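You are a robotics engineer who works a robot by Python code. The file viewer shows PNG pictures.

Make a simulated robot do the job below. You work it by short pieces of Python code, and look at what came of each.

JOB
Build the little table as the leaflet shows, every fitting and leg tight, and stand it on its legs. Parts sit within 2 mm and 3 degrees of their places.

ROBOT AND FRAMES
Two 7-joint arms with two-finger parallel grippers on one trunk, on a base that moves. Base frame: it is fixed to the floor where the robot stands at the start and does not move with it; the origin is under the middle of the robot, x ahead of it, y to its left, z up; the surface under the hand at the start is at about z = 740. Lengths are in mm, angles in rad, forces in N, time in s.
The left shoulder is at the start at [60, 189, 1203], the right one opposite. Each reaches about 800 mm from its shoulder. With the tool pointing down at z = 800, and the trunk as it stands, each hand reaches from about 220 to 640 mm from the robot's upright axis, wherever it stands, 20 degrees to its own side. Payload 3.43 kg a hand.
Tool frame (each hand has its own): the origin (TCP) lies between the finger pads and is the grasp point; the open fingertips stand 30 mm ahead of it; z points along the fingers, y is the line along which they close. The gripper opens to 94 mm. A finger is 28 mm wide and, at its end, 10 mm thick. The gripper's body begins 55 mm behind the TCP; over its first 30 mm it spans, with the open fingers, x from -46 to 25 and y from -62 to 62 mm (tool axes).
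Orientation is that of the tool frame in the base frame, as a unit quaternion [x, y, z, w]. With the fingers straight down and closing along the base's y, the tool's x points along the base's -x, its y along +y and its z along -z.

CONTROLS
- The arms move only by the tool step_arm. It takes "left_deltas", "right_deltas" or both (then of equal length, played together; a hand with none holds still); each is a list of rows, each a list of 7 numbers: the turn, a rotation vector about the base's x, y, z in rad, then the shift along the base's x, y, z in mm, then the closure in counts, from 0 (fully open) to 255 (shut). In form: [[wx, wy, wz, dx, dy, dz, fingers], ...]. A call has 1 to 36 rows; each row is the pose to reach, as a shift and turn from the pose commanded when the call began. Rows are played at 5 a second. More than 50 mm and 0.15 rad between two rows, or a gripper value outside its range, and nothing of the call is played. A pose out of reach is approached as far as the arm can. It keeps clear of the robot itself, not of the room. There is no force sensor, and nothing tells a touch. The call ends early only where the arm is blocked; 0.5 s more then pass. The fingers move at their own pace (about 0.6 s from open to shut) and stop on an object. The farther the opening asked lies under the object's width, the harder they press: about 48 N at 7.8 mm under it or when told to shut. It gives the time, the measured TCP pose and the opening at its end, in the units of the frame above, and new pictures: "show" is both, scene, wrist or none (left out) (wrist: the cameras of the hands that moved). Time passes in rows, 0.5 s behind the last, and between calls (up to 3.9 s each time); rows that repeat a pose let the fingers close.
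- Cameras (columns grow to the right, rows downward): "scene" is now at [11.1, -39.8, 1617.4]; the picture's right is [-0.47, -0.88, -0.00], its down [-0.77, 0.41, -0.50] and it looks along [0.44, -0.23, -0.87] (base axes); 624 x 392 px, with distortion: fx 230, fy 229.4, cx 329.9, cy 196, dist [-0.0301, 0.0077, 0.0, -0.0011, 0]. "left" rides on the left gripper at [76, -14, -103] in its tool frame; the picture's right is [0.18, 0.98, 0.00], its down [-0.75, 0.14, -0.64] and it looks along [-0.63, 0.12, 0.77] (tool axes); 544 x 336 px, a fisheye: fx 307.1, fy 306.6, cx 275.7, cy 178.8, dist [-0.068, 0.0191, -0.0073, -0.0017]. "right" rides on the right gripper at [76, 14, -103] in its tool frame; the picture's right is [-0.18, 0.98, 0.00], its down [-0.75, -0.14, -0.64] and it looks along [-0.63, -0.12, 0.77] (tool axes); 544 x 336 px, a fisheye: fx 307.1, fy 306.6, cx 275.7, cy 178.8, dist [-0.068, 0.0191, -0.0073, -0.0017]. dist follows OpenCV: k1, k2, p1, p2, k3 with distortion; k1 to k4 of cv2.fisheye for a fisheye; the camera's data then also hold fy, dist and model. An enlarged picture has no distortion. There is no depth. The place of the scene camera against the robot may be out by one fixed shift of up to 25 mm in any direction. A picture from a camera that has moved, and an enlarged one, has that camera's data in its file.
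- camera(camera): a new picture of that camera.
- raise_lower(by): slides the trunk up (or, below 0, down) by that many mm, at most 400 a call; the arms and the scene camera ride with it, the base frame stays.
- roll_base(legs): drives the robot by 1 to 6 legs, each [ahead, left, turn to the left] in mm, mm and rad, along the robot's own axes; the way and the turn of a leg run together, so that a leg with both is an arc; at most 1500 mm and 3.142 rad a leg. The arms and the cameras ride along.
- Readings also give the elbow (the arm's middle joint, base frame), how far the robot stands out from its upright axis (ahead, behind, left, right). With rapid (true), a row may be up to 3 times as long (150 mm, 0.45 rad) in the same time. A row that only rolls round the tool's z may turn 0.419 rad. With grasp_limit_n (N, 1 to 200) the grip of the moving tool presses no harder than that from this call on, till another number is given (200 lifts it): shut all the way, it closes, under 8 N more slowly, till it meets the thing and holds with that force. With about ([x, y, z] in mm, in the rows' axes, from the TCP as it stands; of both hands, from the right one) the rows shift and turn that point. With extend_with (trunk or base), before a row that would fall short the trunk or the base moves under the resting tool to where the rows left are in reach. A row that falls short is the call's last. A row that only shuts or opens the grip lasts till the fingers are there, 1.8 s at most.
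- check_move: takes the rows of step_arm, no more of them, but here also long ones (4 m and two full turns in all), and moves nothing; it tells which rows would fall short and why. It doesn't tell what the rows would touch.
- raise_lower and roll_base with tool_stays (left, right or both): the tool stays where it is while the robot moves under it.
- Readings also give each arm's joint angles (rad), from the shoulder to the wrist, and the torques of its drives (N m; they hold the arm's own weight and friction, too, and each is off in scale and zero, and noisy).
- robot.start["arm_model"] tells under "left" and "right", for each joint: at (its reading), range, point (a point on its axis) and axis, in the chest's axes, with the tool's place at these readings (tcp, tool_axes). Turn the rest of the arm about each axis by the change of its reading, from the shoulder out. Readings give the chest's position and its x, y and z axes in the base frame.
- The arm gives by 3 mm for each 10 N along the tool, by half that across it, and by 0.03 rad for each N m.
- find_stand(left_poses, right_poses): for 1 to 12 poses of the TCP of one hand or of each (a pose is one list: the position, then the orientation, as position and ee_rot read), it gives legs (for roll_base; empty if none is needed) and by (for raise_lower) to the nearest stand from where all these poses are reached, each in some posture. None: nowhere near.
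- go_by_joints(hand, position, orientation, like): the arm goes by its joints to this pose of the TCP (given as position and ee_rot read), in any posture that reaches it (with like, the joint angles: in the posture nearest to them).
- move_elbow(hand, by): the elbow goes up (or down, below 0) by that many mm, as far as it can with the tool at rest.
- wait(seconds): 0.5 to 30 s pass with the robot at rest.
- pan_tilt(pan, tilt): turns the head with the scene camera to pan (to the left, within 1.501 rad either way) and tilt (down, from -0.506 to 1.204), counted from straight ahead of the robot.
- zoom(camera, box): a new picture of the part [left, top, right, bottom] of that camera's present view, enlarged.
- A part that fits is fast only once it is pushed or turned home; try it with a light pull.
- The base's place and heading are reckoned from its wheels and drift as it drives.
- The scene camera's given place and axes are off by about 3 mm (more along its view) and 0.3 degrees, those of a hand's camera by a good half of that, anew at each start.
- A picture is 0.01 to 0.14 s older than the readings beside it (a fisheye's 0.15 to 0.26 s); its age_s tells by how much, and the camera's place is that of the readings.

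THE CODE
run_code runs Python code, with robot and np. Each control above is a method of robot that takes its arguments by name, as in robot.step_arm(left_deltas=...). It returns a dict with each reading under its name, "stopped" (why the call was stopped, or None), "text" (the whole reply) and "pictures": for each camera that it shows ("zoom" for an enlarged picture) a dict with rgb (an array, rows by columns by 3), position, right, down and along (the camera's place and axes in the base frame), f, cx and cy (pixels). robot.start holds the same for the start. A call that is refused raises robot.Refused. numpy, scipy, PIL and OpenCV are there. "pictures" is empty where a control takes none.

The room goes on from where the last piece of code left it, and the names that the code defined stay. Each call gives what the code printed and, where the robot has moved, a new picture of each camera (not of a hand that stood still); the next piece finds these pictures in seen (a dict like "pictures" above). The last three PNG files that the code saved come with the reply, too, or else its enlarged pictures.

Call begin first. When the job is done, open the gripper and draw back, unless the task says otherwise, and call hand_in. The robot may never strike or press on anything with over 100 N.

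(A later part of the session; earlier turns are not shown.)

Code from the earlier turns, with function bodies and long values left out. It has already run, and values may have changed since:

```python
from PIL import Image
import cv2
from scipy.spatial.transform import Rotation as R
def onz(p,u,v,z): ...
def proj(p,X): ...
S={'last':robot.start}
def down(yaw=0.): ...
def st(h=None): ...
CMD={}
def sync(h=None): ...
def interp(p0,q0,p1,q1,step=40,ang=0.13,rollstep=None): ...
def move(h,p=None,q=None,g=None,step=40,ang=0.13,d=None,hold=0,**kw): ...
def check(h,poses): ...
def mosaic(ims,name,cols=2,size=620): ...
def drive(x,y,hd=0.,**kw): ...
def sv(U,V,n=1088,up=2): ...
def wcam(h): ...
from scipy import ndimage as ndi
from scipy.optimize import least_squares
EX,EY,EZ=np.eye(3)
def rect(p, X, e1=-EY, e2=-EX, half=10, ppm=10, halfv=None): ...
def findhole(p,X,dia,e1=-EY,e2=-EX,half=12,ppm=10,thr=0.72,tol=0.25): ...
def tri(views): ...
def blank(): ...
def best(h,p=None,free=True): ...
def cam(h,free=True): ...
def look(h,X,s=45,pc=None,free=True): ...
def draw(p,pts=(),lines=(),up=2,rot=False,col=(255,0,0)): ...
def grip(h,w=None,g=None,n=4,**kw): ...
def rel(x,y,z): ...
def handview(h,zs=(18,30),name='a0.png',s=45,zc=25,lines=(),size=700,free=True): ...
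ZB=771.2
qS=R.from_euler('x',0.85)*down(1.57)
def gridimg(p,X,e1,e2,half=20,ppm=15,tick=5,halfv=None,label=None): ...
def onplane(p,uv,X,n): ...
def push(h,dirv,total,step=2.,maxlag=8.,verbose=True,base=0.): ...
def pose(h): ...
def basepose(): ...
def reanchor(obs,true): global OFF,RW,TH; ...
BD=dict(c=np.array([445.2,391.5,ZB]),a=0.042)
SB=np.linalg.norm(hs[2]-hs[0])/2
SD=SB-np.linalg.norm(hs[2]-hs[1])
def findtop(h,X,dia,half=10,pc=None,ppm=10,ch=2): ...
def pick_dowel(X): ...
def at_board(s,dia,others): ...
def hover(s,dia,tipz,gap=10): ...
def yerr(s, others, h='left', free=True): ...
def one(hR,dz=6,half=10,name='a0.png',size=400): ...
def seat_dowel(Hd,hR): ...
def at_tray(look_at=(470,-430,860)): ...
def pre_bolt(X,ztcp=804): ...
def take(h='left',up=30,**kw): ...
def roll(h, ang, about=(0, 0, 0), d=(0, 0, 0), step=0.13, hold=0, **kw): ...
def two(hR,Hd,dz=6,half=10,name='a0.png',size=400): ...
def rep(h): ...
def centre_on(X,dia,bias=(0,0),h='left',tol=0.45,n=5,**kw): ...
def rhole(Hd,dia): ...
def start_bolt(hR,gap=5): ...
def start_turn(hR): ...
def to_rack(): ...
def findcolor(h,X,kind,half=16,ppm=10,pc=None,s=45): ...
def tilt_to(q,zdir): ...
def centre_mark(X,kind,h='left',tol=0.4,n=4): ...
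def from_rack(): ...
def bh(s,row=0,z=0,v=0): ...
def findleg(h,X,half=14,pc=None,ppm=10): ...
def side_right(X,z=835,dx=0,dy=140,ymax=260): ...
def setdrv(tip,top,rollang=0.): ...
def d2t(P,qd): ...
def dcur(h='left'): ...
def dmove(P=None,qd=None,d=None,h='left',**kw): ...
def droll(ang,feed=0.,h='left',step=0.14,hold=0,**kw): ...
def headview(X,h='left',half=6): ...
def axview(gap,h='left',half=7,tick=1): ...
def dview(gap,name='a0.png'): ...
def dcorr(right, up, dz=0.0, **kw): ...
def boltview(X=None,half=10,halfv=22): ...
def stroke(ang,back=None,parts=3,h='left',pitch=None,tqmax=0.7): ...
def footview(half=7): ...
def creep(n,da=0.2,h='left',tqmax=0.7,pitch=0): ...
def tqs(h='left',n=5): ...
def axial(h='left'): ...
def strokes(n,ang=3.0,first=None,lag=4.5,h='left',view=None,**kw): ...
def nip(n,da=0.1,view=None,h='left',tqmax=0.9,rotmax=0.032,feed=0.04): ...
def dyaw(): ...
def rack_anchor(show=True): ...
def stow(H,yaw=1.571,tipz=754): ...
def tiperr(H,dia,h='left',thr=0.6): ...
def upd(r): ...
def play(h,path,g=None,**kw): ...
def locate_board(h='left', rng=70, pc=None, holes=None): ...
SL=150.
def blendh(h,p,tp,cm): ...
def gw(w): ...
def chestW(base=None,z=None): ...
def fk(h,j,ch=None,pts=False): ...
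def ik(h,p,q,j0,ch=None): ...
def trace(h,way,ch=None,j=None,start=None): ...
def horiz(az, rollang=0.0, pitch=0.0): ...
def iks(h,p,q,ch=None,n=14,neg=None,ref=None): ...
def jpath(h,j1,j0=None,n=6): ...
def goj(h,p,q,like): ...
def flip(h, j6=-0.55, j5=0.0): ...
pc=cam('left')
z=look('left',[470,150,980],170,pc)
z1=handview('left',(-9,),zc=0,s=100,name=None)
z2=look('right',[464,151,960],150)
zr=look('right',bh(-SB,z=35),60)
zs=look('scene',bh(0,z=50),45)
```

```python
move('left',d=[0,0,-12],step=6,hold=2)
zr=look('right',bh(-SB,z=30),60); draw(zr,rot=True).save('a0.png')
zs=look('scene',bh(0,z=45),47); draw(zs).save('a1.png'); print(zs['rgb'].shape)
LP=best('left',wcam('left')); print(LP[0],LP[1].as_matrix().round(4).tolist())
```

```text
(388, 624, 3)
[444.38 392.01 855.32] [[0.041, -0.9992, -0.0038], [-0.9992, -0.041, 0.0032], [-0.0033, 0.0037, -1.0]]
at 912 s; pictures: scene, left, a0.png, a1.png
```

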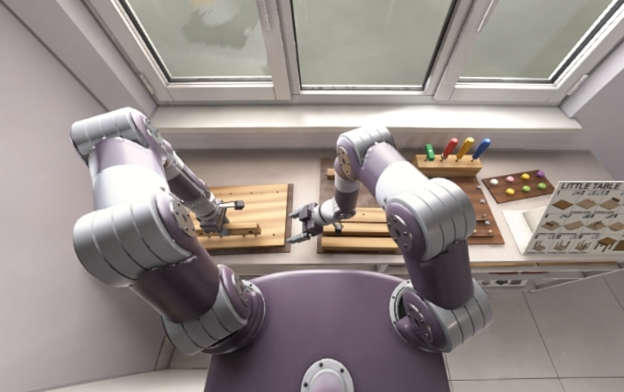

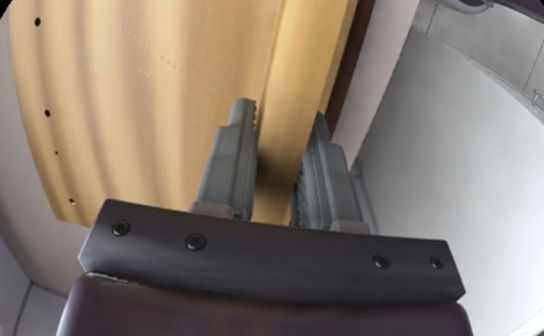

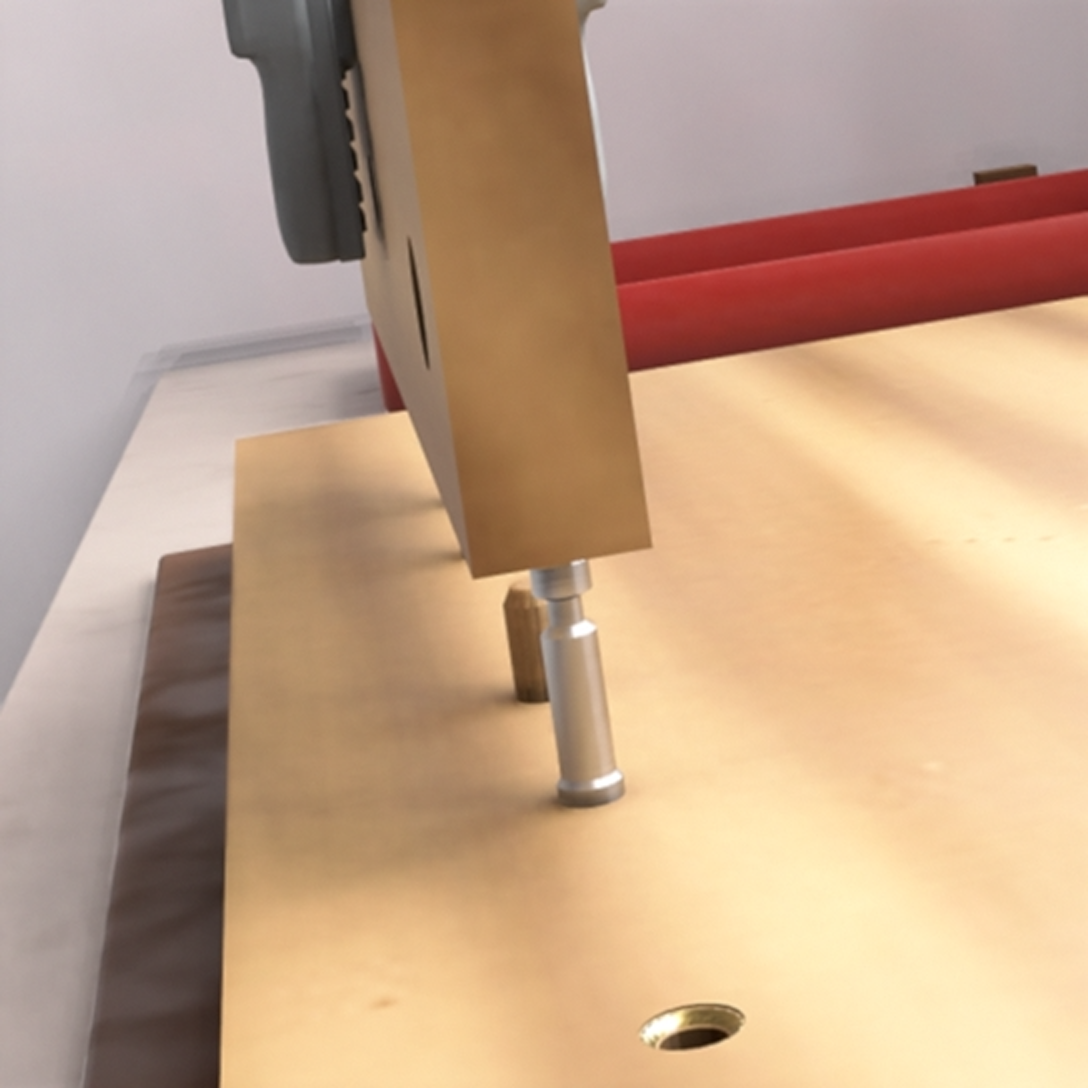

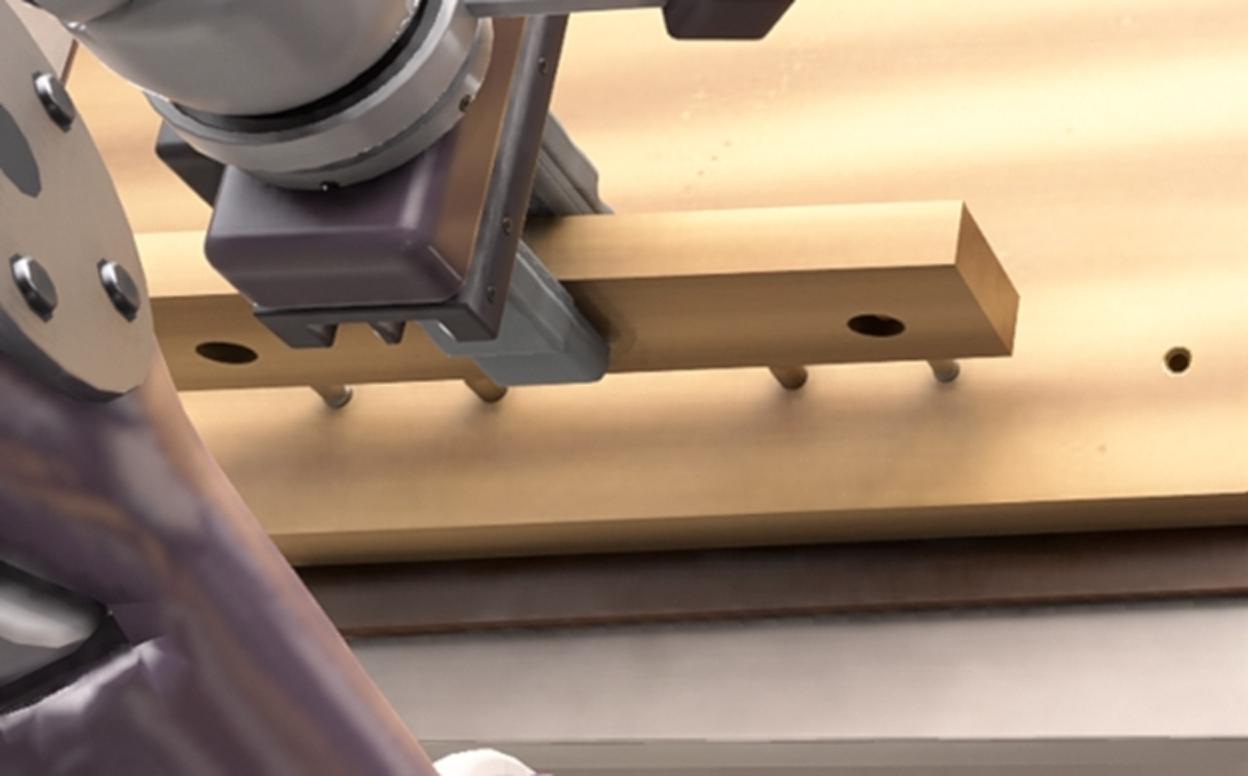

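```python
RL,RHt,RTk=230.,60.,18.
def shiftcam(p,x):
    q=dict(p); q['position']=p['position']+x[:3]; Rr_=R.from_rotvec(x[3:6])
    for k in ('right','down','along'): q[k]=Rr_.apply(p[k])
    return q
def fitpart(views,x0,prior,pos_sd,verbose=True):
    # views: (picture, scale_to_uv, [board pts (X,uv)], [part pts (v,uv)], [part lines (v0,v1,uv)])
    def part(x,v): return bh(0)+R.from_euler('z',BD['a']).apply(x[:3]+R.from_rotvec(x[3:6]).apply(v))
    def res(x):
        out=[(x[:6]-x0)/np.array(prior)*0.25]
        for i,(p,f,bp,pp,pl) in enumerate(views):
            c=x[6+6*i:12+6*i]; q=shiftcam(p,c); out.append(c/np.r_[[pos_sd[i]]*3,[0.005]*3]*0.25)
            k=lambda X:((X-q['position'])@q['along'])/p['f']
            for X,uv in bp: out.append((proj(q,X)[0]-f(*uv))*k(X))
            for v,uv in pp: X=part(x,v); out.append((proj(q,X)[0]-f(*uv))*k(X))
            for v0,v1,uv in pl:
                a,b_=proj(q,[part(x,v0),part(x,v1)]); d=(b_-a)/np.linalg.norm(b_-a); w=np.array(f(*uv))-a
                out.append([(w[0]*d[1]-w[1]*d[0])*k(part(x,(np.array(v0)+v1)/2))])
        return np.concatenate(out)
    s=least_squares(res,np.r_[x0,np.zeros(6*len(views))]); sd=np.sqrt(np.diag(np.linalg.inv(s.jac.T@s.jac)))*0.25
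    if verbose: print('part (across, along, up)',s.x[:3],'rot mrad',s.x[3:6]*1000,'sd',sd[:3],sd[3:6]*1000,'\ncams',s.x[6:].reshape(-1,6)*[1,1,1,1000,1000,1000],'\nres',s.fun[6:].round(1))
    return s.x
f2=lambda U,V:(U/2-0.5,V/2-0.5)
t=RTk/2; e=-RL/2; CZ=24.
vR=(zr,sv,[(bh(-SB),(591,797)),(bh(-SL),(692,1026)),(bh(190,v=-40),(235,439))],
    [((-t,e,0),(472,578)),((t,e,0),(652,547))],
    [((-t,e,0),(-t,e,60),(388,0)),((t,e,0),(t,e,60),(577,0)),((-t,e,0),(-t,-e,0),(408,412))])
vS=(zs,f2,[(bh(-SL),(1178,359)),(bh(-SB),(946,369)),(bh(-SD),(792,375)),(bh(SD),(491,388)),(bh(SB),(338,394))],
    [((t,e,60),(964,201)),((-t,e,60),(957,264)),((t,e,0),(1019,294)),((-t,e,0),(1012,355))],
    [((-t,e,0),(-t,-e,0),(180,392)),((-t,e,60),(-t,-e,60),(150,297)),((-t,-SB,0),(-t,-SB,60),(876,325)),((-t,SB,0),(-t,SB,60),(226,353))])
x=fitpart([vR,vS],np.array([0,0,33,0,0,0.]),[5,5,5,.03,.02,.02],[1.5,20])
qs=shiftcam(zs,x[12:18]); Ra=R.from_euler('z',BD['a'])
for uv in ((876,325),(226,353)): print('cam hole',Ra.inv().apply(onplane(qs,f2(*uv),bh(0,v=x[0]-t),Ra.apply(EX))-bh(0))-x[:3])
blank()
```

```text
part (across, along, up) [-2.24  2.05 32.81] rot mrad [ 6.36 -4.12  2.91] sd [0.25 0.31 0.52] [3.73 4.3  1.79] 
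cams [[  0.58   0.26   0.28  -1.    -3.5    3.1 ]
 [ -9.84  -5.66 -15.47  -3.7    3.74  -0.08]] 
res [ 0.1  0.   0.  -0.1 -0.2  0.2 -0.1  0.   0.1  0.   0.  -0.  -0.1 -0.1 -0.2  0.1  0.  -0.1 -0.1 -0.1 -0.1 -0.2 -0.2  0.2 -0.  -0.7  0.   0.4 -0.1  0.3  0.
  0.4 -0.  -0.4  0.1 -0.1 -0.2 -0.4  0.   0.1  0.3  0.1  0.2  0.3 -0.   0.5 -0.3]
cam hole [ -9.   -85.22  23.98]
cam hole [-9.   85.21 23.44]
at 912 s; pictures: n.png
```

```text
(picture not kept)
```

```python
def partcorr(x,gain=0.8,dz=0,h='left'):
    Ra=R.from_euler('z',BD['a']); c=bh(0)+Ra.apply(x[:3]); dR=R.from_rotvec(-Ra.apply(x[3:6])); p,q=CMD[h]
    return move(h,c+dR.apply(p-c)-Ra.apply([x[0],x[1],0])*gain+[0,0,dz],dR*q,step=2,hold=2)
partcorr(x,0.75,-2.5)
zr=look('right',bh(-SB,z=30),60); draw(zr,rot=True).crop((200,0,900,1088)).save('a0.png')
zs=look('scene',bh(0,z=45),47); draw(zs).crop((0,0,1248,500)).save('a1.png')
```

```text
at 913 s; pictures: scene, a0.png, a1.png
```

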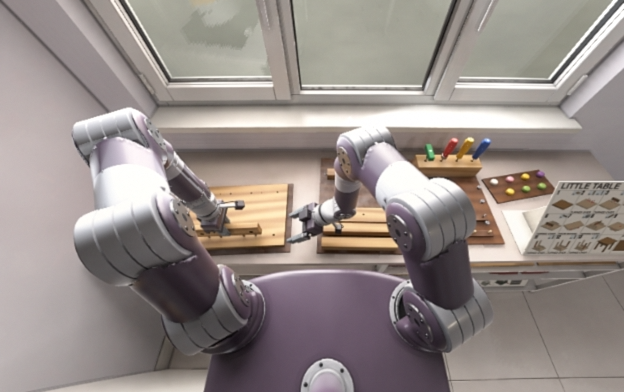

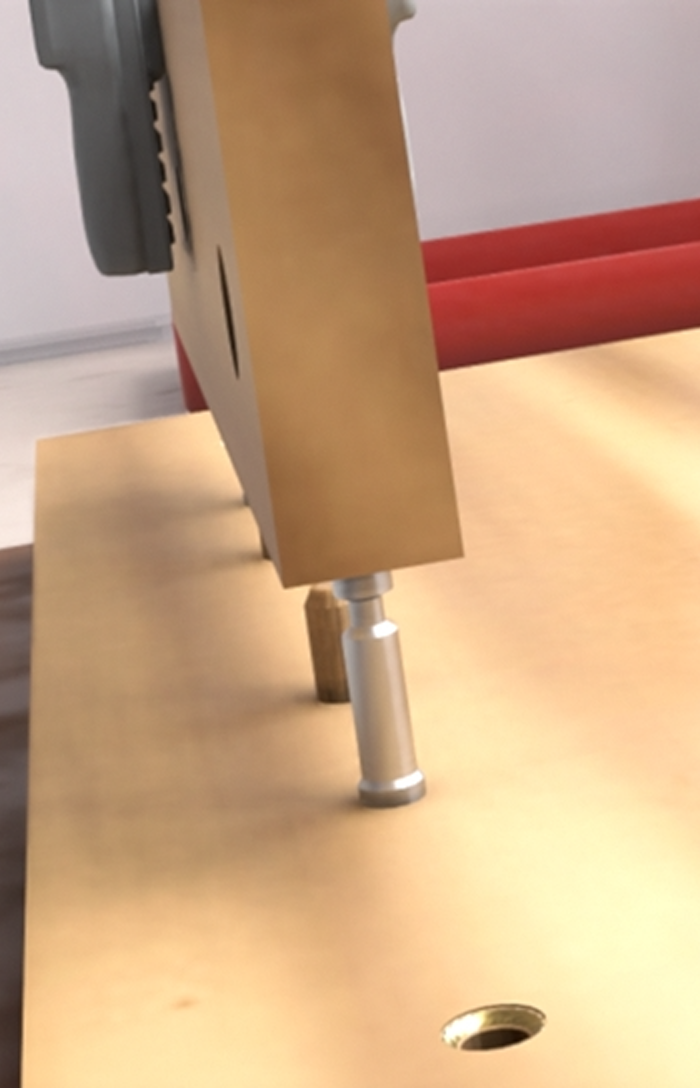

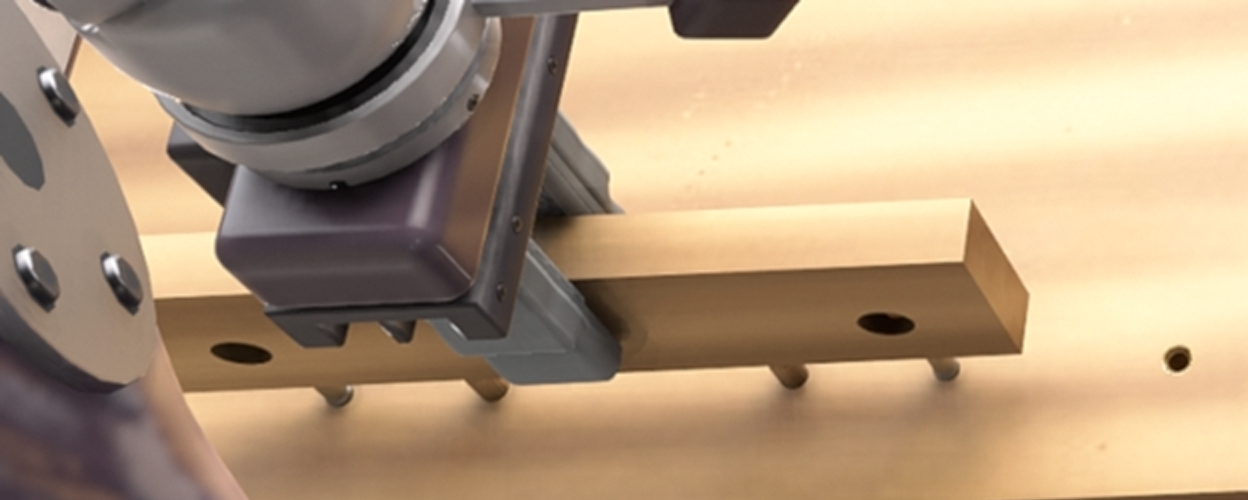

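```python
vR=(zr,sv,[(bh(-SB),(592,797)),(bh(-SL),(693,1026)),(bh(190,v=-40),(236,439))],
    [((-t,e,0),(483,588)),((t,e,0),(664,556))],
    [((-t,e,0),(-t,e,60),(399,0)),((t,e,0),(t,e,60),(589,0)),((-t,e,0),(-t,-e,0),(412,412))])
vS=(zs,f2,[(bh(-SL),(1178,358)),(bh(-SB),(946,368)),(bh(-SD),(792,374)),(bh(SD),(492,388)),(bh(SB),(339,394))],
    [((t,e,60),(972,199)),((-t,e,60),(965,261)),((t,e,0),(1029,293)),((-t,e,0),(1022,353)),((-t,-85.3,24),(886,323)),((-t,85.3,24),(241,353))],
    [((-t,e,0),(-t,-e,0),(186,393)),((-t,e,60),(-t,-e,60),(154,297))])
x=fitpart([vR,vS],np.array([0,0,30.5,0,0,0.]),[5,5,5,.03,.02,.02],[1.5,20]); blank()
```

```text
part (across, along, up) [-1.48 -0.46 30.86] rot mrad [-5.42  0.87  0.73] sd [0.24 0.3  0.45] [3.04 4.28 1.69] 
cams [[  0.46   0.43   0.15  -0.78  -3.61   3.37]
 [-10.4   -5.4  -15.22  -3.69   3.78  -1.2 ]] 
res [ 0.1  0.1  0.  -0.  -0.2  0.2 -0.2  0.1  0.   0.1 -0.   0.   0.1 -0.  -0.1 -0.   0.  -0.1 -0.2 -0.1 -0.1 -0.2 -0.2  0.2 -0.1 -0.7  0.   0.4 -0.   0.4  0.2
  0.3 -0.1 -0.4  0.1 -0.  -0.3 -0.4  0.   0.1  0.   0.1  0.2  0.4  0.  -0.2 -0.1  0.2 -0.2]
at 913 s; pictures: n.png
```

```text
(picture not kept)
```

```python
x[3:6]*=0.6
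partcorr(x,0.85,-1)
l=push('left',[0,0,-1],14,step=2,maxlag=2.8); 
zr=look('right',bh(-SB,z=25),60); draw(zr,rot=True,up=1).save('a0.png')
```

```text
cmd [448.4 390.6 849.2] lag 1.6 err [-0.9  1.   1.6] rot [-2.  4.  1.] tq [-0.38, -10.07, -8.76, -2.15] 21.7
cmd [448.4 390.6 847.2] lag 2.4 err [-1.8  1.3  2.4] rot [-2.  4.  1.] tq [-0.6, -9.72, -9.1, -2.0] 21.7
cmd [448.4 390.6 845.2] lag 2.4 err [-1.7  0.4  2.4] rot [-1.  6.  1.] tq [-0.27, -10.29, -9.03, -2.3] 21.8
cmd [448.4 390.6 843.2] lag 1.6 err [-2.6  0.1  1.6] rot [-0.  3.  1.] tq [-0.6, -9.61, -9.09, -2.58] 21.7
cmd [448.4 390.6 841.2] lag 1.7 err [-1.8  0.9  1.7] rot [-1.  6.  1.] tq [-0.97, -10.08, -9.93, -2.73] 21.7
cmd [448.4 390.6 839.2] lag 1.8 err [-2.5  0.8  1.8] rot [-1.  6.  1.] tq [-0.02, -9.99, -10.22, -3.15] 21.7
cmd [448.4 390.6 837.2] lag 2.0 err [-1.1 -0.1  2. ] rot [-1.  6.  1.] tq [-0.86, -10.34, -9.77, -2.74] 21.7
at 917 s; pictures: scene, left, a0.png
```

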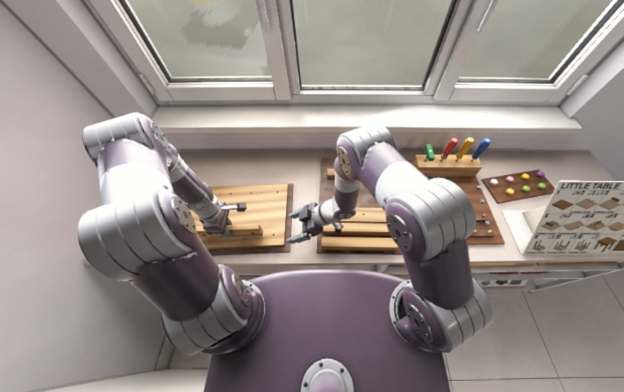

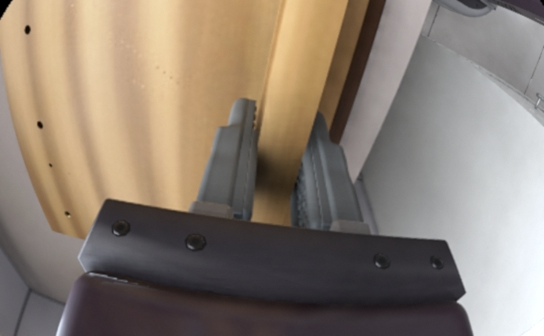

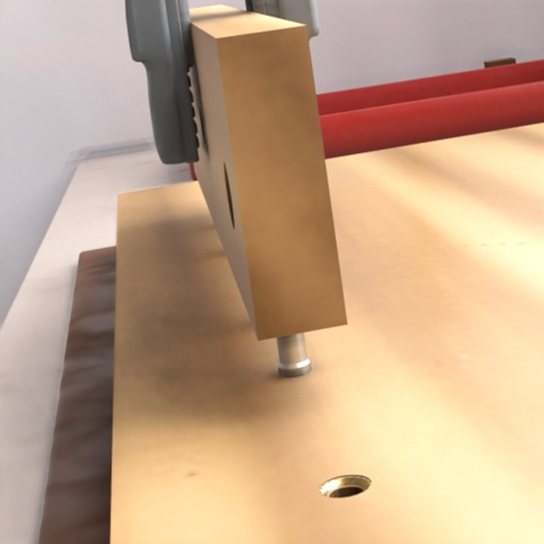

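```python
l=push('left',[0,0,-1],26,step=2,maxlag=10.5,verbose=False); print(np.round(l,1)); rep('left')
def gapview(s=-115,half=14,name=None):
    X=bh(s,z=8); z=look('right',X); Ra=R.from_euler('z',BD['a'])
    return gridimg(z,X,Ra.apply(EX),-EZ,half,15,2)
Image.fromarray(gapview()).save('a0.png')
```

```text
[ 1.6  1.6  3.4  5.5  6.2  7.1  7.6 10.7]
p [446.3 391.  831.9] err [-2.   0.4 10.7] rot(tool) [ 0. -5. -4.] j7 1.126 tq7 0.05 w 21.7
at 921 s; pictures: scene, left, a0.png
```

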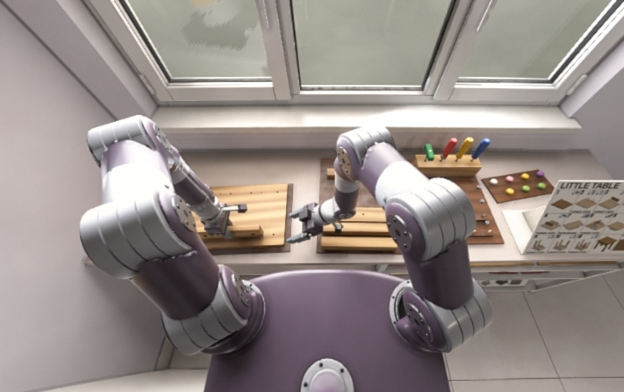

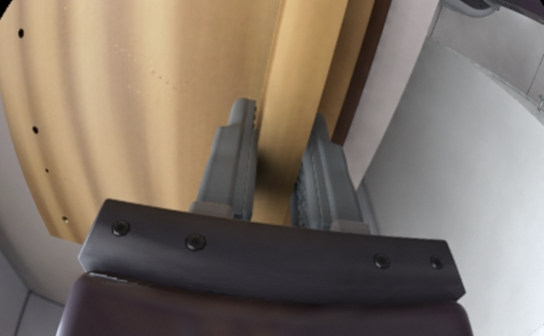

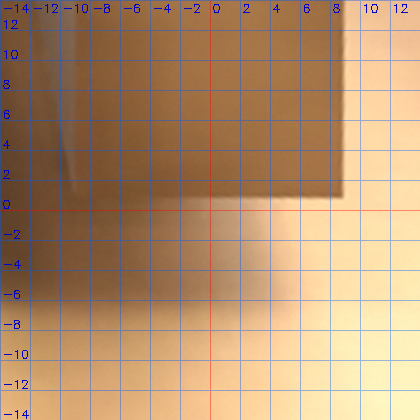

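```python
move('left',d=[0,0,9],step=3); grip('left',45); move('left',d=[0,0,55],step=20); grip('left',g=255); sync('left')
def press_at(s,top,lag=15,h='left',q=None,row=0):
    q=q or down(BD['a']+1.571)
    move(h,bh(s,row,z=top+30+6),q,step=25,hold=1); e0=(pose(h)[0]-CMD[h][0])[2]
    move(h,bh(s,row,z=top+30-6),step=4)
    l=push(h,[0,0,-1],24,step=2,maxlag=lag-1,verbose=False)
    zt=pose(h)[0][2]-30-ZB; print('s',s,'lags',np.round(l,1),'top at %.1f'%zt,'e0 %.1f'%e0)
    move(h,bh(s,row,z=zt+30+12),step=6); return zt
top=69; ims=[]
for s in (0,60,-60,60,-60):
    zt=press_at(s,top); ims.append(gapview())
    if s==0: top=zt
mosaic(ims,'a0.png',5,240)
```

```text
s 0 lags [ 6.6  7.4  8.9 11.2 11.9 12.4 14.6] top at 63.6 e0 -0.4
s 60 lags [ 6.6  8.5 10.3 14.6] top at 64.2 e0 -2.1
s -60 lags [ 7.   8.8 10.7 12.1 13.9 16. ] top at 61.6 e0 0.5
s 60 lags [ 6.6  8.4 10.3 12.2 13.9 15.7] top at 61.3 e0 -0.8
s -60 lags [ 5.1  6.9 10.1 11.9 13.8 15.6] top at 61.2 e0 -1.3
at 956 s; pictures: scene, left, a0.png
```

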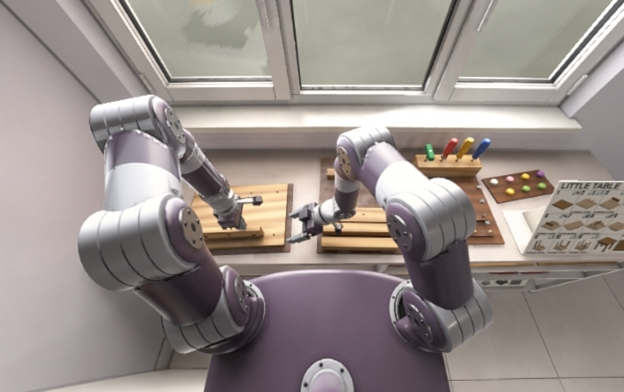

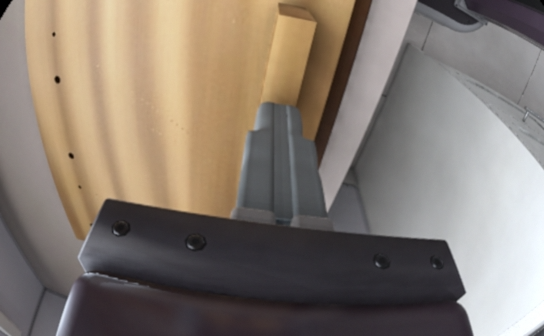

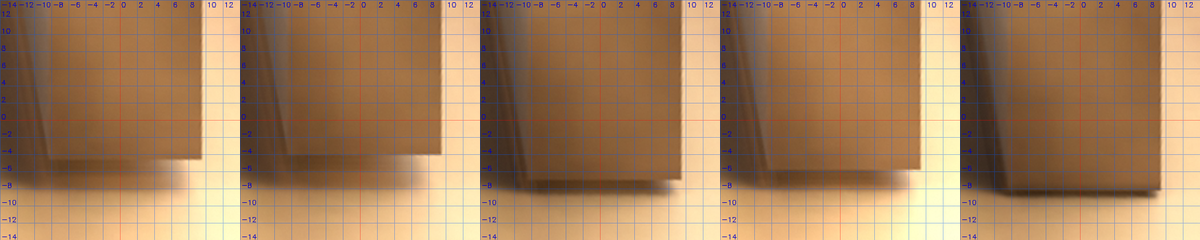

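```python
ims=[]
for s in (45,-45,45,-40,0):
    zt=press_at(s,63,lag=16); ims.append(gapview())
mosaic(ims,'a0.png',5,240)
```

```text
s 45 lags [ 5.8  7.7  9.7 11.6 13.5 15.4] top at 60.4 e0 0.2
s -45 lags [ 5.4  7.4  9.3 11.1 14.2 16.1] top at 61.1 e0 -1.0
s 45 lags [ 5.9  7.8  9.7 11.6 13.5 14.6 16.5] top at 59.5 e0 0.8
s -40 lags [ 6.   8.   9.9 11.8 13.7 15.6] top at 60.6 e0 -0.2
s 0 lags [ 5.4  7.4  9.4 11.3 13.3 15.3] top at 60.3 e0 -0.5
at 986 s; pictures: scene, left, a0.png
```

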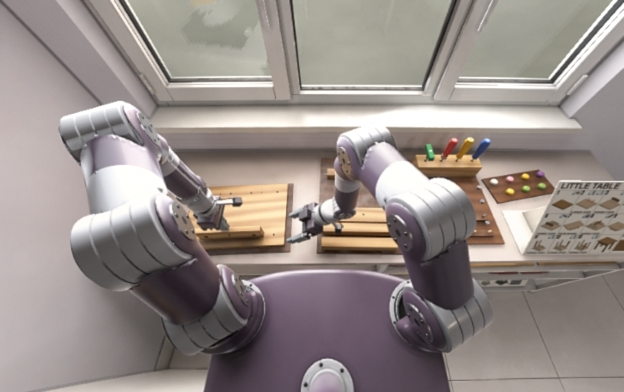

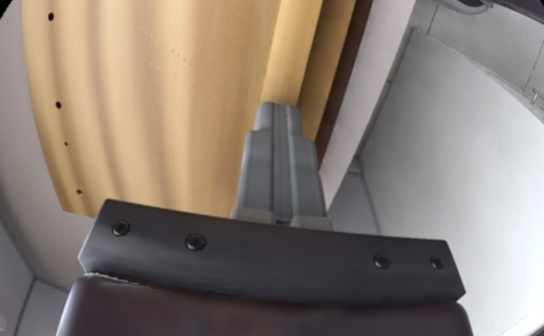

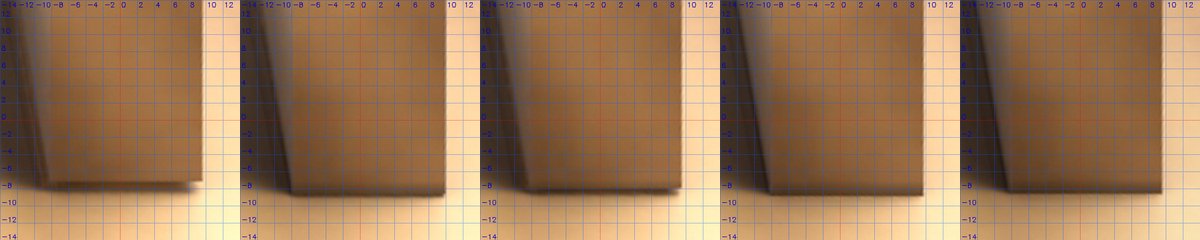

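```python
for s in (42,-25,20): zt=press_at(s,61,lag=16.5)
move('left',d=[0,0,60]); park_right_low=None
move('right',[450,60,900],qS)
move('left',[400,390,930],down(0),g=0)
drive(-30,40,0)
way=[([330,390,880],R.from_euler('y',-0.3)*down(0))]
print(check('left',way)); move('left',*way[0],hold=2)
pc=cam('left'); Ra=R.from_euler('z',BD['a'])
ims=[]
for s in (SB,-SB):
    z=look('left',bh(s,v=-9,z=20),50,pc); ims.append(gridimg(z,bh(s,v=-9,z=20),-Ra.apply(EY),-EZ,40,7,10,halfv=30))
mosaic(ims,'a0.png',2,560); st()
```

```text
s 42 lags [ 6.3  8.3 10.2 12.1 14.  16. ] top at 59.0 e0 0.4
s -25 lags [ 7.9  9.8 11.7 13.7 15.7] top at 60.7 e0 -1.7
s 20 lags [ 6.4  8.4 10.4 12.4 14.4 16.3] top at 59.3 e0 -0.6
every row is in reach
left p [327.3 388.6 882.4] x [-0.957, 0.003, -0.29] z [0.29, 0.0, -0.957] grip 94.1 j [0.586, -0.063, 1.447, 1.367, 0.869, 0.215, -1.424]
right p [314.8  57.3 901.3] x [-0.001, -0.662, -0.749] z [-0.002, 0.749, -0.662] grip 83.5 j [-0.182, 0.572, 0.717, 1.812, -1.429, -0.843, 0.058]
base [-34.509, 38.287, -0.011] chest z 1161.9 out [407.0, 264.0, 411.0, 264.0] t 1010.2 stopped None
at 1010 s; pictures: scene, right, left, a0.png
```

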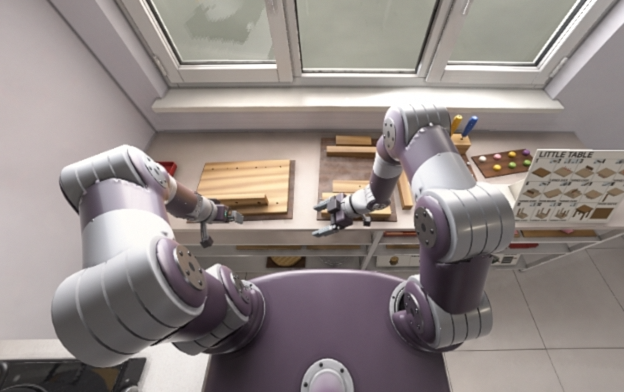

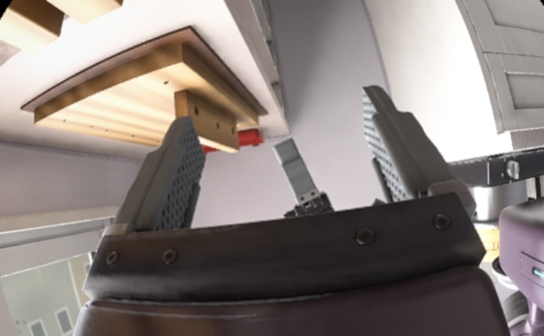

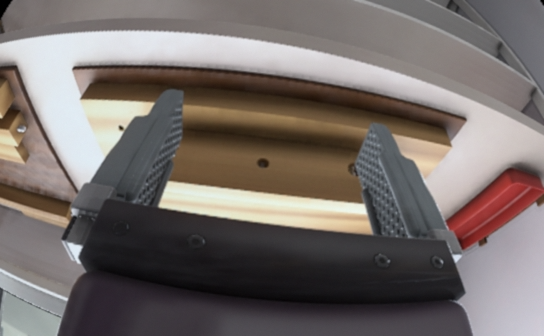

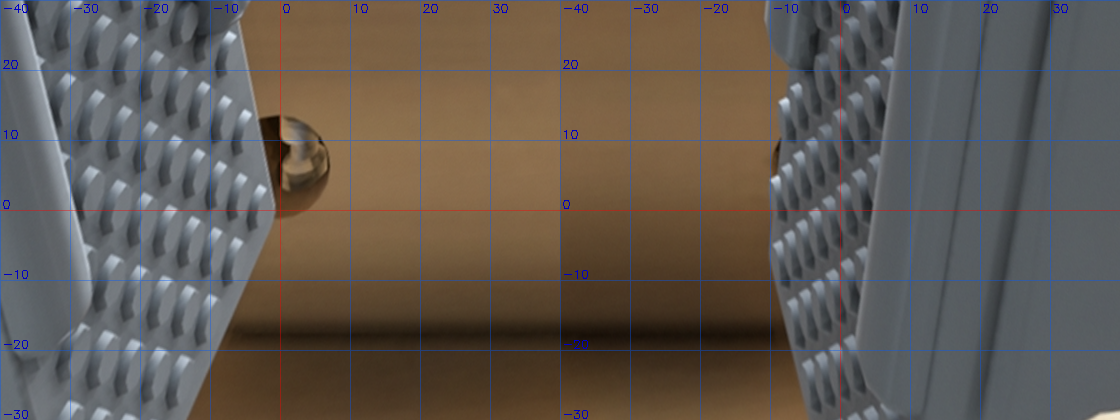

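```python
for base in ((110,-80,1.571),(80,-60,1.2),(110,-150,1.571)):
    ch=chestW(base,1130); print('base',base)
    for X,Y,rl in ((320,400,0),(320,230,0),(456,400,3.1416),(456,230,3.1416),(320,400,3.1416),(320,230,3.1416)):
        j,e=ik('left',np.array([X,Y,795.]),horiz(0.04,rl),np.array([-0.3,1.0,0.5,1.4,1.3,-1.4,(-2.2 if rl else 0.8)]),ch)
        P=fk('left',j,ch,True)[2]; print('  L',X,Y,rl,j.round(2),round(e,1),'wrist',P[5].round(0),'j5',P[4].round(0),'elbow',P[3].round(0))
    for Y in (400,230):
        j,e=ik('right',np.array([520,Y,801.]),down(0),np.array([0.3,1.0,0.3,1.4,0,0.5,1]),ch); print('  R',Y,j.round(2),round(e,1))
blank()
```

```text
base (110, -80, 1.571)
  L 320 400 0 [-0.44  1.77  0.15  0.72 -1.14 -1.34  0.46] 0.0 wrist [115. 392. 795.] j5 [ 76. 310. 955.] elbow [  45.  245. 1014.]
  L 320 230 0 [-0.68  1.35  0.65  1.16 -0.85 -1.59 -0.02] 0.0 wrist [115. 222. 795.] j5 [118. 226. 979.] elbow [  98.  201. 1066.]
  L 456 400 3.1416 [-0.69  2.13 -0.22  0.34 -1.04 -0.95 -2.41] 25.2 wrist [242. 367. 816.] j5 [150. 257. 932.] elbow [ 94. 189. 960.]
  L 456 230 3.1416 [-0.94  1.58  0.34  0.92 -0.61 -1.32 -2.97] 0.0 wrist [251. 222. 795.] j5 [206. 189. 970.] elbow [ 158.  154. 1042.]
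  L 320 400 3.1416 [-0.44  1.76  0.16  0.71 -1.14 -1.34 -2.68] 0.0 wrist [115. 392. 795.] j5 [ 76. 310. 955.] elbow [  45.  244. 1013.]
  L 320 230 3.1416 [-0.68  1.16  1.24  0.56 -0.86 -1.45 -3.  ] 0.0 wrist [115. 222. 795.] j5 [ 94. 196. 976.] elbow [  62.  157. 1055.]
  R 400 [0.49 1.07 0.23 1.27 0.   0.57 1.08] 0.0
  R 230 [0.73 0.73 0.49 1.79 0.01 0.13 0.84] 0.0
base (80, -60, 1.2)
  L 320 400 0 [-0.16  1.49  0.45  1.01 -1.01 -1.47  0.16] 0.0 wrist [115. 392. 795.] j5 [ 97. 362. 976.] elbow [  72.  318. 1054.]
  L 320 230 0 [-0.51  1.28  0.82  1.26 -0.66 -1.74 -0.13] 0.0 wrist [115. 222. 795.] j5 [145. 247. 975.] elbow [ 133.  237. 1067.]
  L 456 400 3.1416 [-0.41  1.8   0.11  0.68 -0.83 -1.18 -2.75] 0.0 wrist [251. 392. 795.] j5 [183. 324. 952.] elbow [ 130.  271. 1008.]
  L 456 230 3.1416 [-0.75  1.29  1.07  0.45 -0.43 -1.26 -3.  ] 0.0 wrist [251. 222. 795.] j5 [196. 195. 968.] elbow [ 140.  169. 1038.]
  L 320 400 3.1416 [-0.16  1.48  0.47  1.   -1.01 -1.47 -2.98] 0.0 wrist [115. 392. 795.] j5 [ 97. 361. 976.] elbow [  71.  317. 1054.]
  L 320 230 3.1416 [-0.5   1.04  1.66  0.27 -0.69 -1.45 -3.  ] 8.6 wrist [117. 229. 792.] j5 [ 93. 208. 973.] elbow [  56.  177. 1052.]
  R 400 [0.11 1.29 0.09 0.97 0.   0.79 1.09] 0.0
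  R 230 [0.31 0.84 0.4  1.62 0.   0.29 0.89] 0.0
base (110, -150, 1.571)
  L 320 400 0 [-0.39  2.14 -0.22  0.34 -1.27 -1.18  0.82] 18.4 wrist [112. 371. 810.] j5 [ 57. 241. 928.] elbow [ 23. 159. 957.]
  L 320 230 0 [-0.56  1.46  0.49  1.04 -0.98 -1.48  0.13] 0.0 wrist [115. 222. 795.] j5 [100. 198. 977.] elbow [  74.  157. 1057.]
  L 456 400 3.1416 [-0.64  2.08 -0.22  0.34 -1.09 -0.85 -2.35] 62.9 wrist [230. 326. 842.] j5 [141. 207. 951.] elbow [ 87. 134. 974.]
  L 456 230 3.1416 [-0.81  1.76  0.15  0.72 -0.78 -1.19 -2.79] 0.0 wrist [251. 222. 795.] j5 [186. 160. 956.] elbow [ 133.  111. 1014.]
  L 320 400 3.1416 [-0.39  2.14 -0.22  0.34 -1.27 -1.18 -2.32] 18.4 wrist [112. 371. 810.] j5 [ 57. 241. 928.] elbow [ 23. 159. 957.]
  L 320 230 3.1416 [-0.56  1.44  0.54  0.99 -0.98 -1.47 -3.  ] 0.0 wrist [115. 222. 795.] j5 [ 99. 196. 976.] elbow [  73.  154. 1056.]
  R 400 [0.43 1.33 0.07 0.92 0.   0.83 1.14] 0.0
  R 230 [0.61 0.84 0.4  1.61 0.   0.29 0.96] 0.0
at 1010 s; pictures: n.png
```

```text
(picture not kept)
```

```python
def home(h,p,yaw=0.):
    q=down(yaw); p=np.array(p,float); b=basepose(); sg=1 if h=='left' else -1
    sh=rel(60,189*sg,0); az=np.arctan2(p[1]-sh[1],p[0]-sh[0]); j7=(yaw-az+np.pi)%(2*np.pi)-np.pi
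    j,e=ik(h,p,q,np.array([sg*(az-b[2]),0.5,0.3,1.9,0,0.45,sg*j7]))
    try: goj(h,p,q,j)
    except robot.Refused as ex: print('refused',ex); move(h,p,q)
    print(h,S['last'][h+'_joint angles'])
move('left',d=[0,0,60]); home('left',rel(410,300,960))
move('right',d=[0,-60,60]); home('right',rel(330,-300,980))
drive(90,40,0)
move('left',[480,390,960],down(0),hold=2)
ob,tr=locate_board(rng=40); reanchor(ob,tr)
def grab_rail(s=0,row=0,depth=36,h='left',yaw=None):
    q=down(BD['a']+1.571 if yaw is None else yaw)
    move(h,bh(s,row,z=60+30+25),q,g=gw(46),hold=1); move(h,bh(s,row,z=60+30-depth),step=15,hold=1)
    w=grip(h,g=255,n=5); print('width',w); rep(h)
grab_rail()
path=interp(*CMD['left'],CMD['left'][0]+[50,-76,0.5],CMD['left'][1],8); r=play('left',path+[path[-1]]*2); rep('left')
grip('left',46); move('left',d=[0,0,70],step=20); sync('left')
BD['c']=BD['c']+[50,-76,0]
move('left',[520,315,960],down(0),g=0,hold=2)
ob,tr=locate_board(rng=30); print(np.array(ob)-np.array(tr)); blank()
```

```text
left [0.29, 0.291, 0.663, 1.63, 0.002, 0.56, -0.293]
right [0.414, 0.349, 0.175, 2.258, 0.005, 0.363, -0.421]
coarse 90 -0.012 [0.  2.5 0. ] 2 fine
reanchor: angle -0.0008 shift [ 0.5 -3.1] res 0.47 base [90.6  41.42  0.01]
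width 21.8
p [445.8 394.2 826.8] err [0.6 2.7 1.6] rot(tool) [-2. -1.  3.] j7 1.11 tq7 0.06 w 21.8
p [492.6 318.1 826. ] err [-2.6  2.6  0.3] rot(tool) [ -2.  -1. -12.] j7 1.379 tq7 -0.6 w 21.8
coarse 90 0.006 [-0.5  1.5  0. ] 2 fine
[[ 1.57  0.34  0.  ]
 [-4.25 -0.69  0.  ]]
at 1034 s; pictures: scene, right, left, n.png
```

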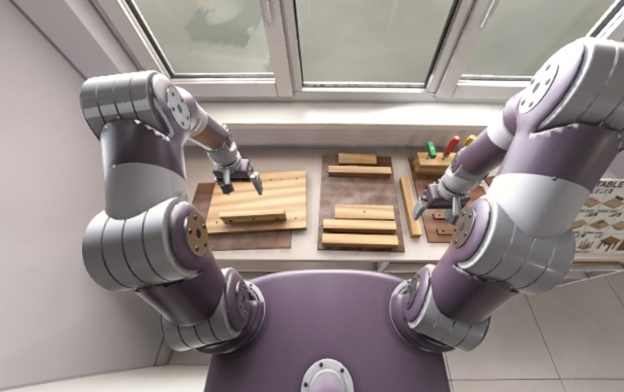

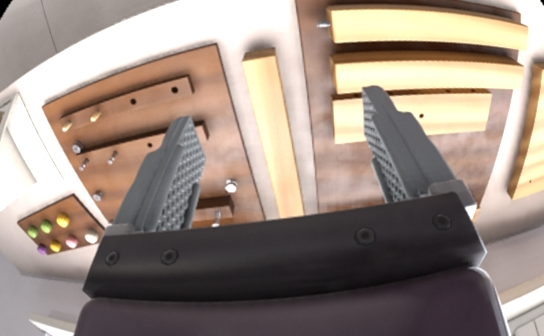

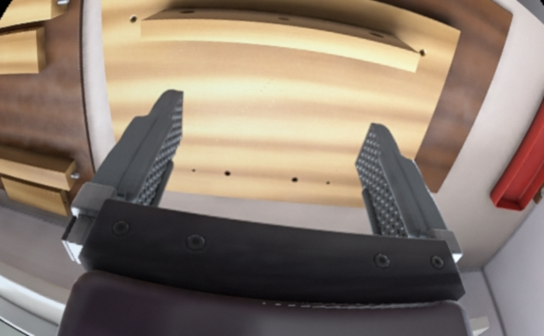

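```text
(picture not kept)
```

```python
def setboard(ob,tr):
    o=np.array(tr)[:,:2]; t_=np.array(ob)[:,:2]; oc=o-o.mean(0); tc_=t_-t_.mean(0)
    a=np.arctan2((oc[:,0]*tc_[:,1]-oc[:,1]*tc_[:,0]).sum(),(oc*tc_).sum()); Ra=R.from_euler('z',a)
    BD['c']=Ra.apply(BD['c']-np.r_[o.mean(0),0])+np.r_[t_.mean(0),0]; BD['a']+=a
    print('board',BD['c'].round(1),round(BD['a'],4),'res',np.abs(Ra.apply(np.c_[oc,np.zeros(len(o))])[:,:2]-tc_).max().round(2))
def see_holes(h,items,pc=None):
    pc=pc or cam(h); ob=[];tr=[]
    for s,row,d in items:
        X=bh(s,row)
        if d=='leg': f=findleg(h,X,pc=pc,half=11)
        else:
            z=look(h,X,45,pc); f=None if z is None else findhole(z,X,d,half=12); f=None if f is None else f[0]
        if f is not None: ob.append(f); tr.append(X)
    return ob,tr
FAR=[(-SL,1,'leg'),(-SB,1,4.2),(-SD,1,7.8),(SD,1,7.8),(SB,1,4.2),(SL,1,'leg')]
move('left',[640,330,900],down(0),hold=2)
o1,t1=see_holes('left',FAR); print(len(o1))
setboard(o1+ob,t1+tr)
at_tray()
CAMS=[np.array(v) for v in ([619,-360,759.],[602,-602,759.],[501,-584,759.],[690,-605,759.])]
move('left',[600,-365,830],down(0),hold=2)
pc=cam('left'); zA=look('left',CAMS[0],45,pc)
move('left',[580,-362,800],R.from_euler('y',-0.15)*down(0),hold=2)
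pc=cam('left'); zB=look('left',CAMS[0],45,pc)
mosaic([np.array(draw(zA,rot=True)),np.array(draw(zB,rot=True))],'a0.png',2,544)
```

```text
5
board [493.7 315.4 771.2] 0.0651 res 0.71
2 tray holes
reanchor: angle 0.0068 shift [4.4 1.2] res 0.18 base [  56.89 -575.83    0.01]
at 1047 s; pictures: scene, right, left, a0.png
```

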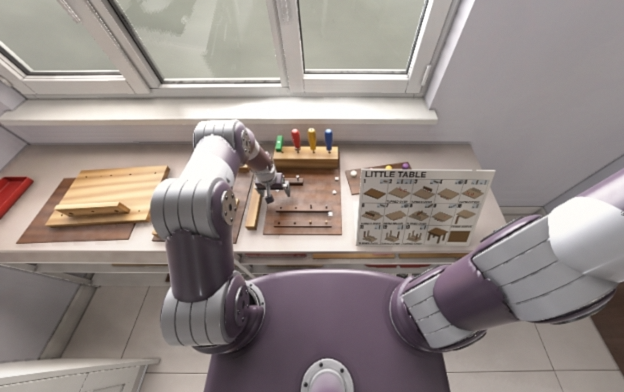

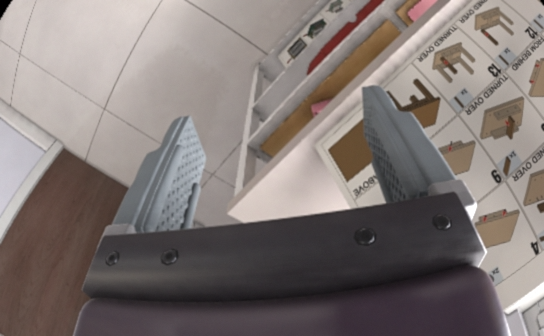

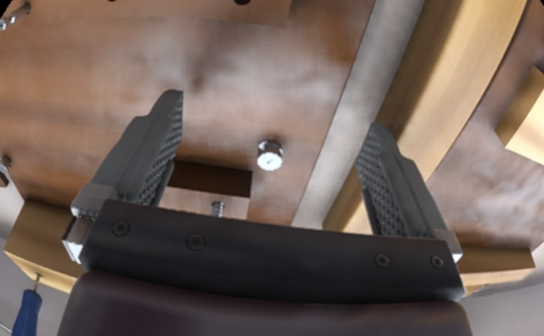

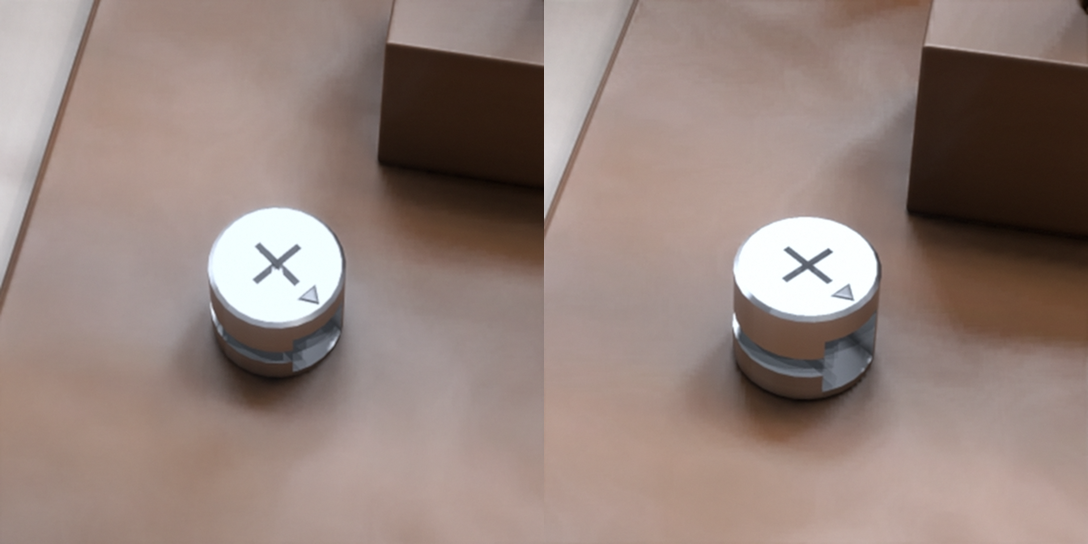

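```python
def s1(U,V): return (544-U-0.5,544-V-0.5)
C,e=tri([(zA,s1(277,263)),(zB,s1(807-544,264))]); print(C,e)
ar=onz(zA,*s1(318,304),C[2])-C; ang=np.arctan2(ar[1],ar[0]); print(ar,ang)
print('strip',tri([(zA,s1(386,42)),(zB,s1(924-544,45))]),tri([(zA,s1(378,162)),(zB,s1(907-544,211))]))
print('dia',np.linalg.norm(onz(zA,*s1(208,266),C[2]-0.5)-onz(zA,*s1(346,266),C[2]-0.5)))
Cn=C.copy(); n_=(zB['position']-C); n_[2]=0; n_/=np.linalg.norm(n_)
Image.fromarray(gridimg(zB,C+n_*7.4-[0,0,6],np.cross(EZ,n_),-EZ,10,25,1)).save('a0.png')
```

```text
[ 619.38 -359.8   759.19] 0.6289882627763528
[-4.11 -5.94  0.  ] -2.176485391924292
strip (array([ 642.61, -367.87,  771.17]), np.float64(0.6063912477117367)) (array([ 641.88, -368.01,  747.64]), np.float64(0.5876198635855021))
dia 15.193872547913287
at 1047 s; pictures: a0.png
```

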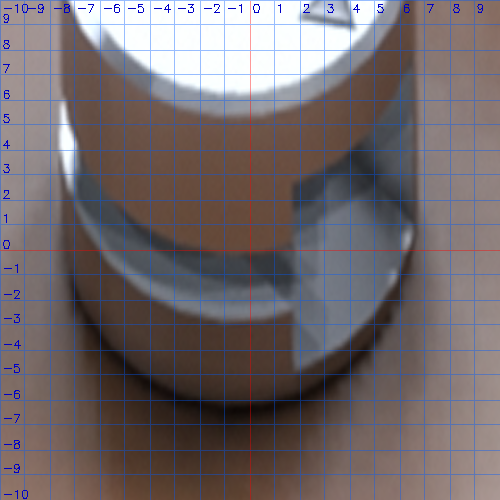

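```python
def camface(X,h='left',pc=None,e1=-EY,e2=-EX,half=14,ppm=12):
    z=look(h,X,45,pc); im=rect(z,X,e1,e2,half,ppm)
    return im,z
def findcam(X,h='left',pc=None,half=14,ppm=12):
    # centre by the round face's rim, arrow by the dark mark
    im,z=camface(X,h,pc,half=half,ppm=ppm); g=cv2.GaussianBlur(im[...,2].astype(np.float32),(0,0),1.5)
    n=int(8.5*ppm); yy,xx=np.mgrid[-n:n+1,-n:n+1]; rr=np.hypot(xx,yy)/ppm
    k=((rr>5.8)&(rr<6.8))*1.; k/=k.sum(); k2=((rr>7.3)&(rr<8.3))*1.; k2/=k2.sum()
    sc=cv2.filter2D(g,-1,k-k2); i,j=np.unravel_index(sc.argmax(),sc.shape)
    th=np.linspace(-np.pi,np.pi,180,endpoint=False); prof=np.mean([ndi.map_coordinates(g,[i-r*ppm*np.cos(th),j-r*ppm*np.sin(th)],order=1) for r in (4.6,5,5.4,5.8)],0)
    prof=ndi.gaussian_filter1d(prof,4,mode='wrap'); a=th[np.abs(prof-np.median(prof)).argmax()]
    P=np.array(X,float)-((j+0.5)/ppm-half)*EY-((i+0.5)/ppm-half)*EX
    im=im.copy(); cv2.circle(im,(int(j),int(i)),int(7*ppm),(255,0,0),1); cv2.line(im,(int(j),int(i)),(int(j-9*ppm*np.sin(a)),int(i-9*ppm*np.cos(a))),(255,0,0),1)
    return P,a,im
def pre_cam(X,yaw,w=21.5):
    move('left',[X[0],X[1],830],down(yaw/2),g=gw(w)); move('left',[X[0],X[1],800],down(yaw),step=15,hold=2)
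    for zt in (800,784.2):
        move('left',[*CMD['left'][0][:2],zt],step=5,hold=1)
        for i in range(4):
            pc=cam('left'); P,a,im=findcam(X,pc=pc); tp,tq=pc['tool']; e=P-tp; e[2]=0; print('err',e[:2].round(2),'arrow',round(a,3),'z',tp[2].round(1))
            if np.abs(e).max()<0.6: break
            move('left',d=e*0.7,hold=1)
    z=handview('left',(25,),name=None); mosaic([im,z['im']],'a0.png',2,400)
move('left',[590,-362,830],down(0))
pre_cam(Cn,ang)
```

```text
err [-4.98 -3.25] arrow 2.234 z 803.5
err [-3.73 -1.88] arrow 2.234 z 803.9
err [-2.5  -0.64] arrow 2.129 z 804.1
err [-0.44  0.85] arrow 2.234 z 803.7
err [4.95 2.42] arrow -0.663 z 784.0
err [2.32 1.2 ] arrow -0.489 z 783.8
err [ 0.21 -0.16] arrow -0.384 z 784.0
at 1058 s; pictures: scene, left, a0.png
```

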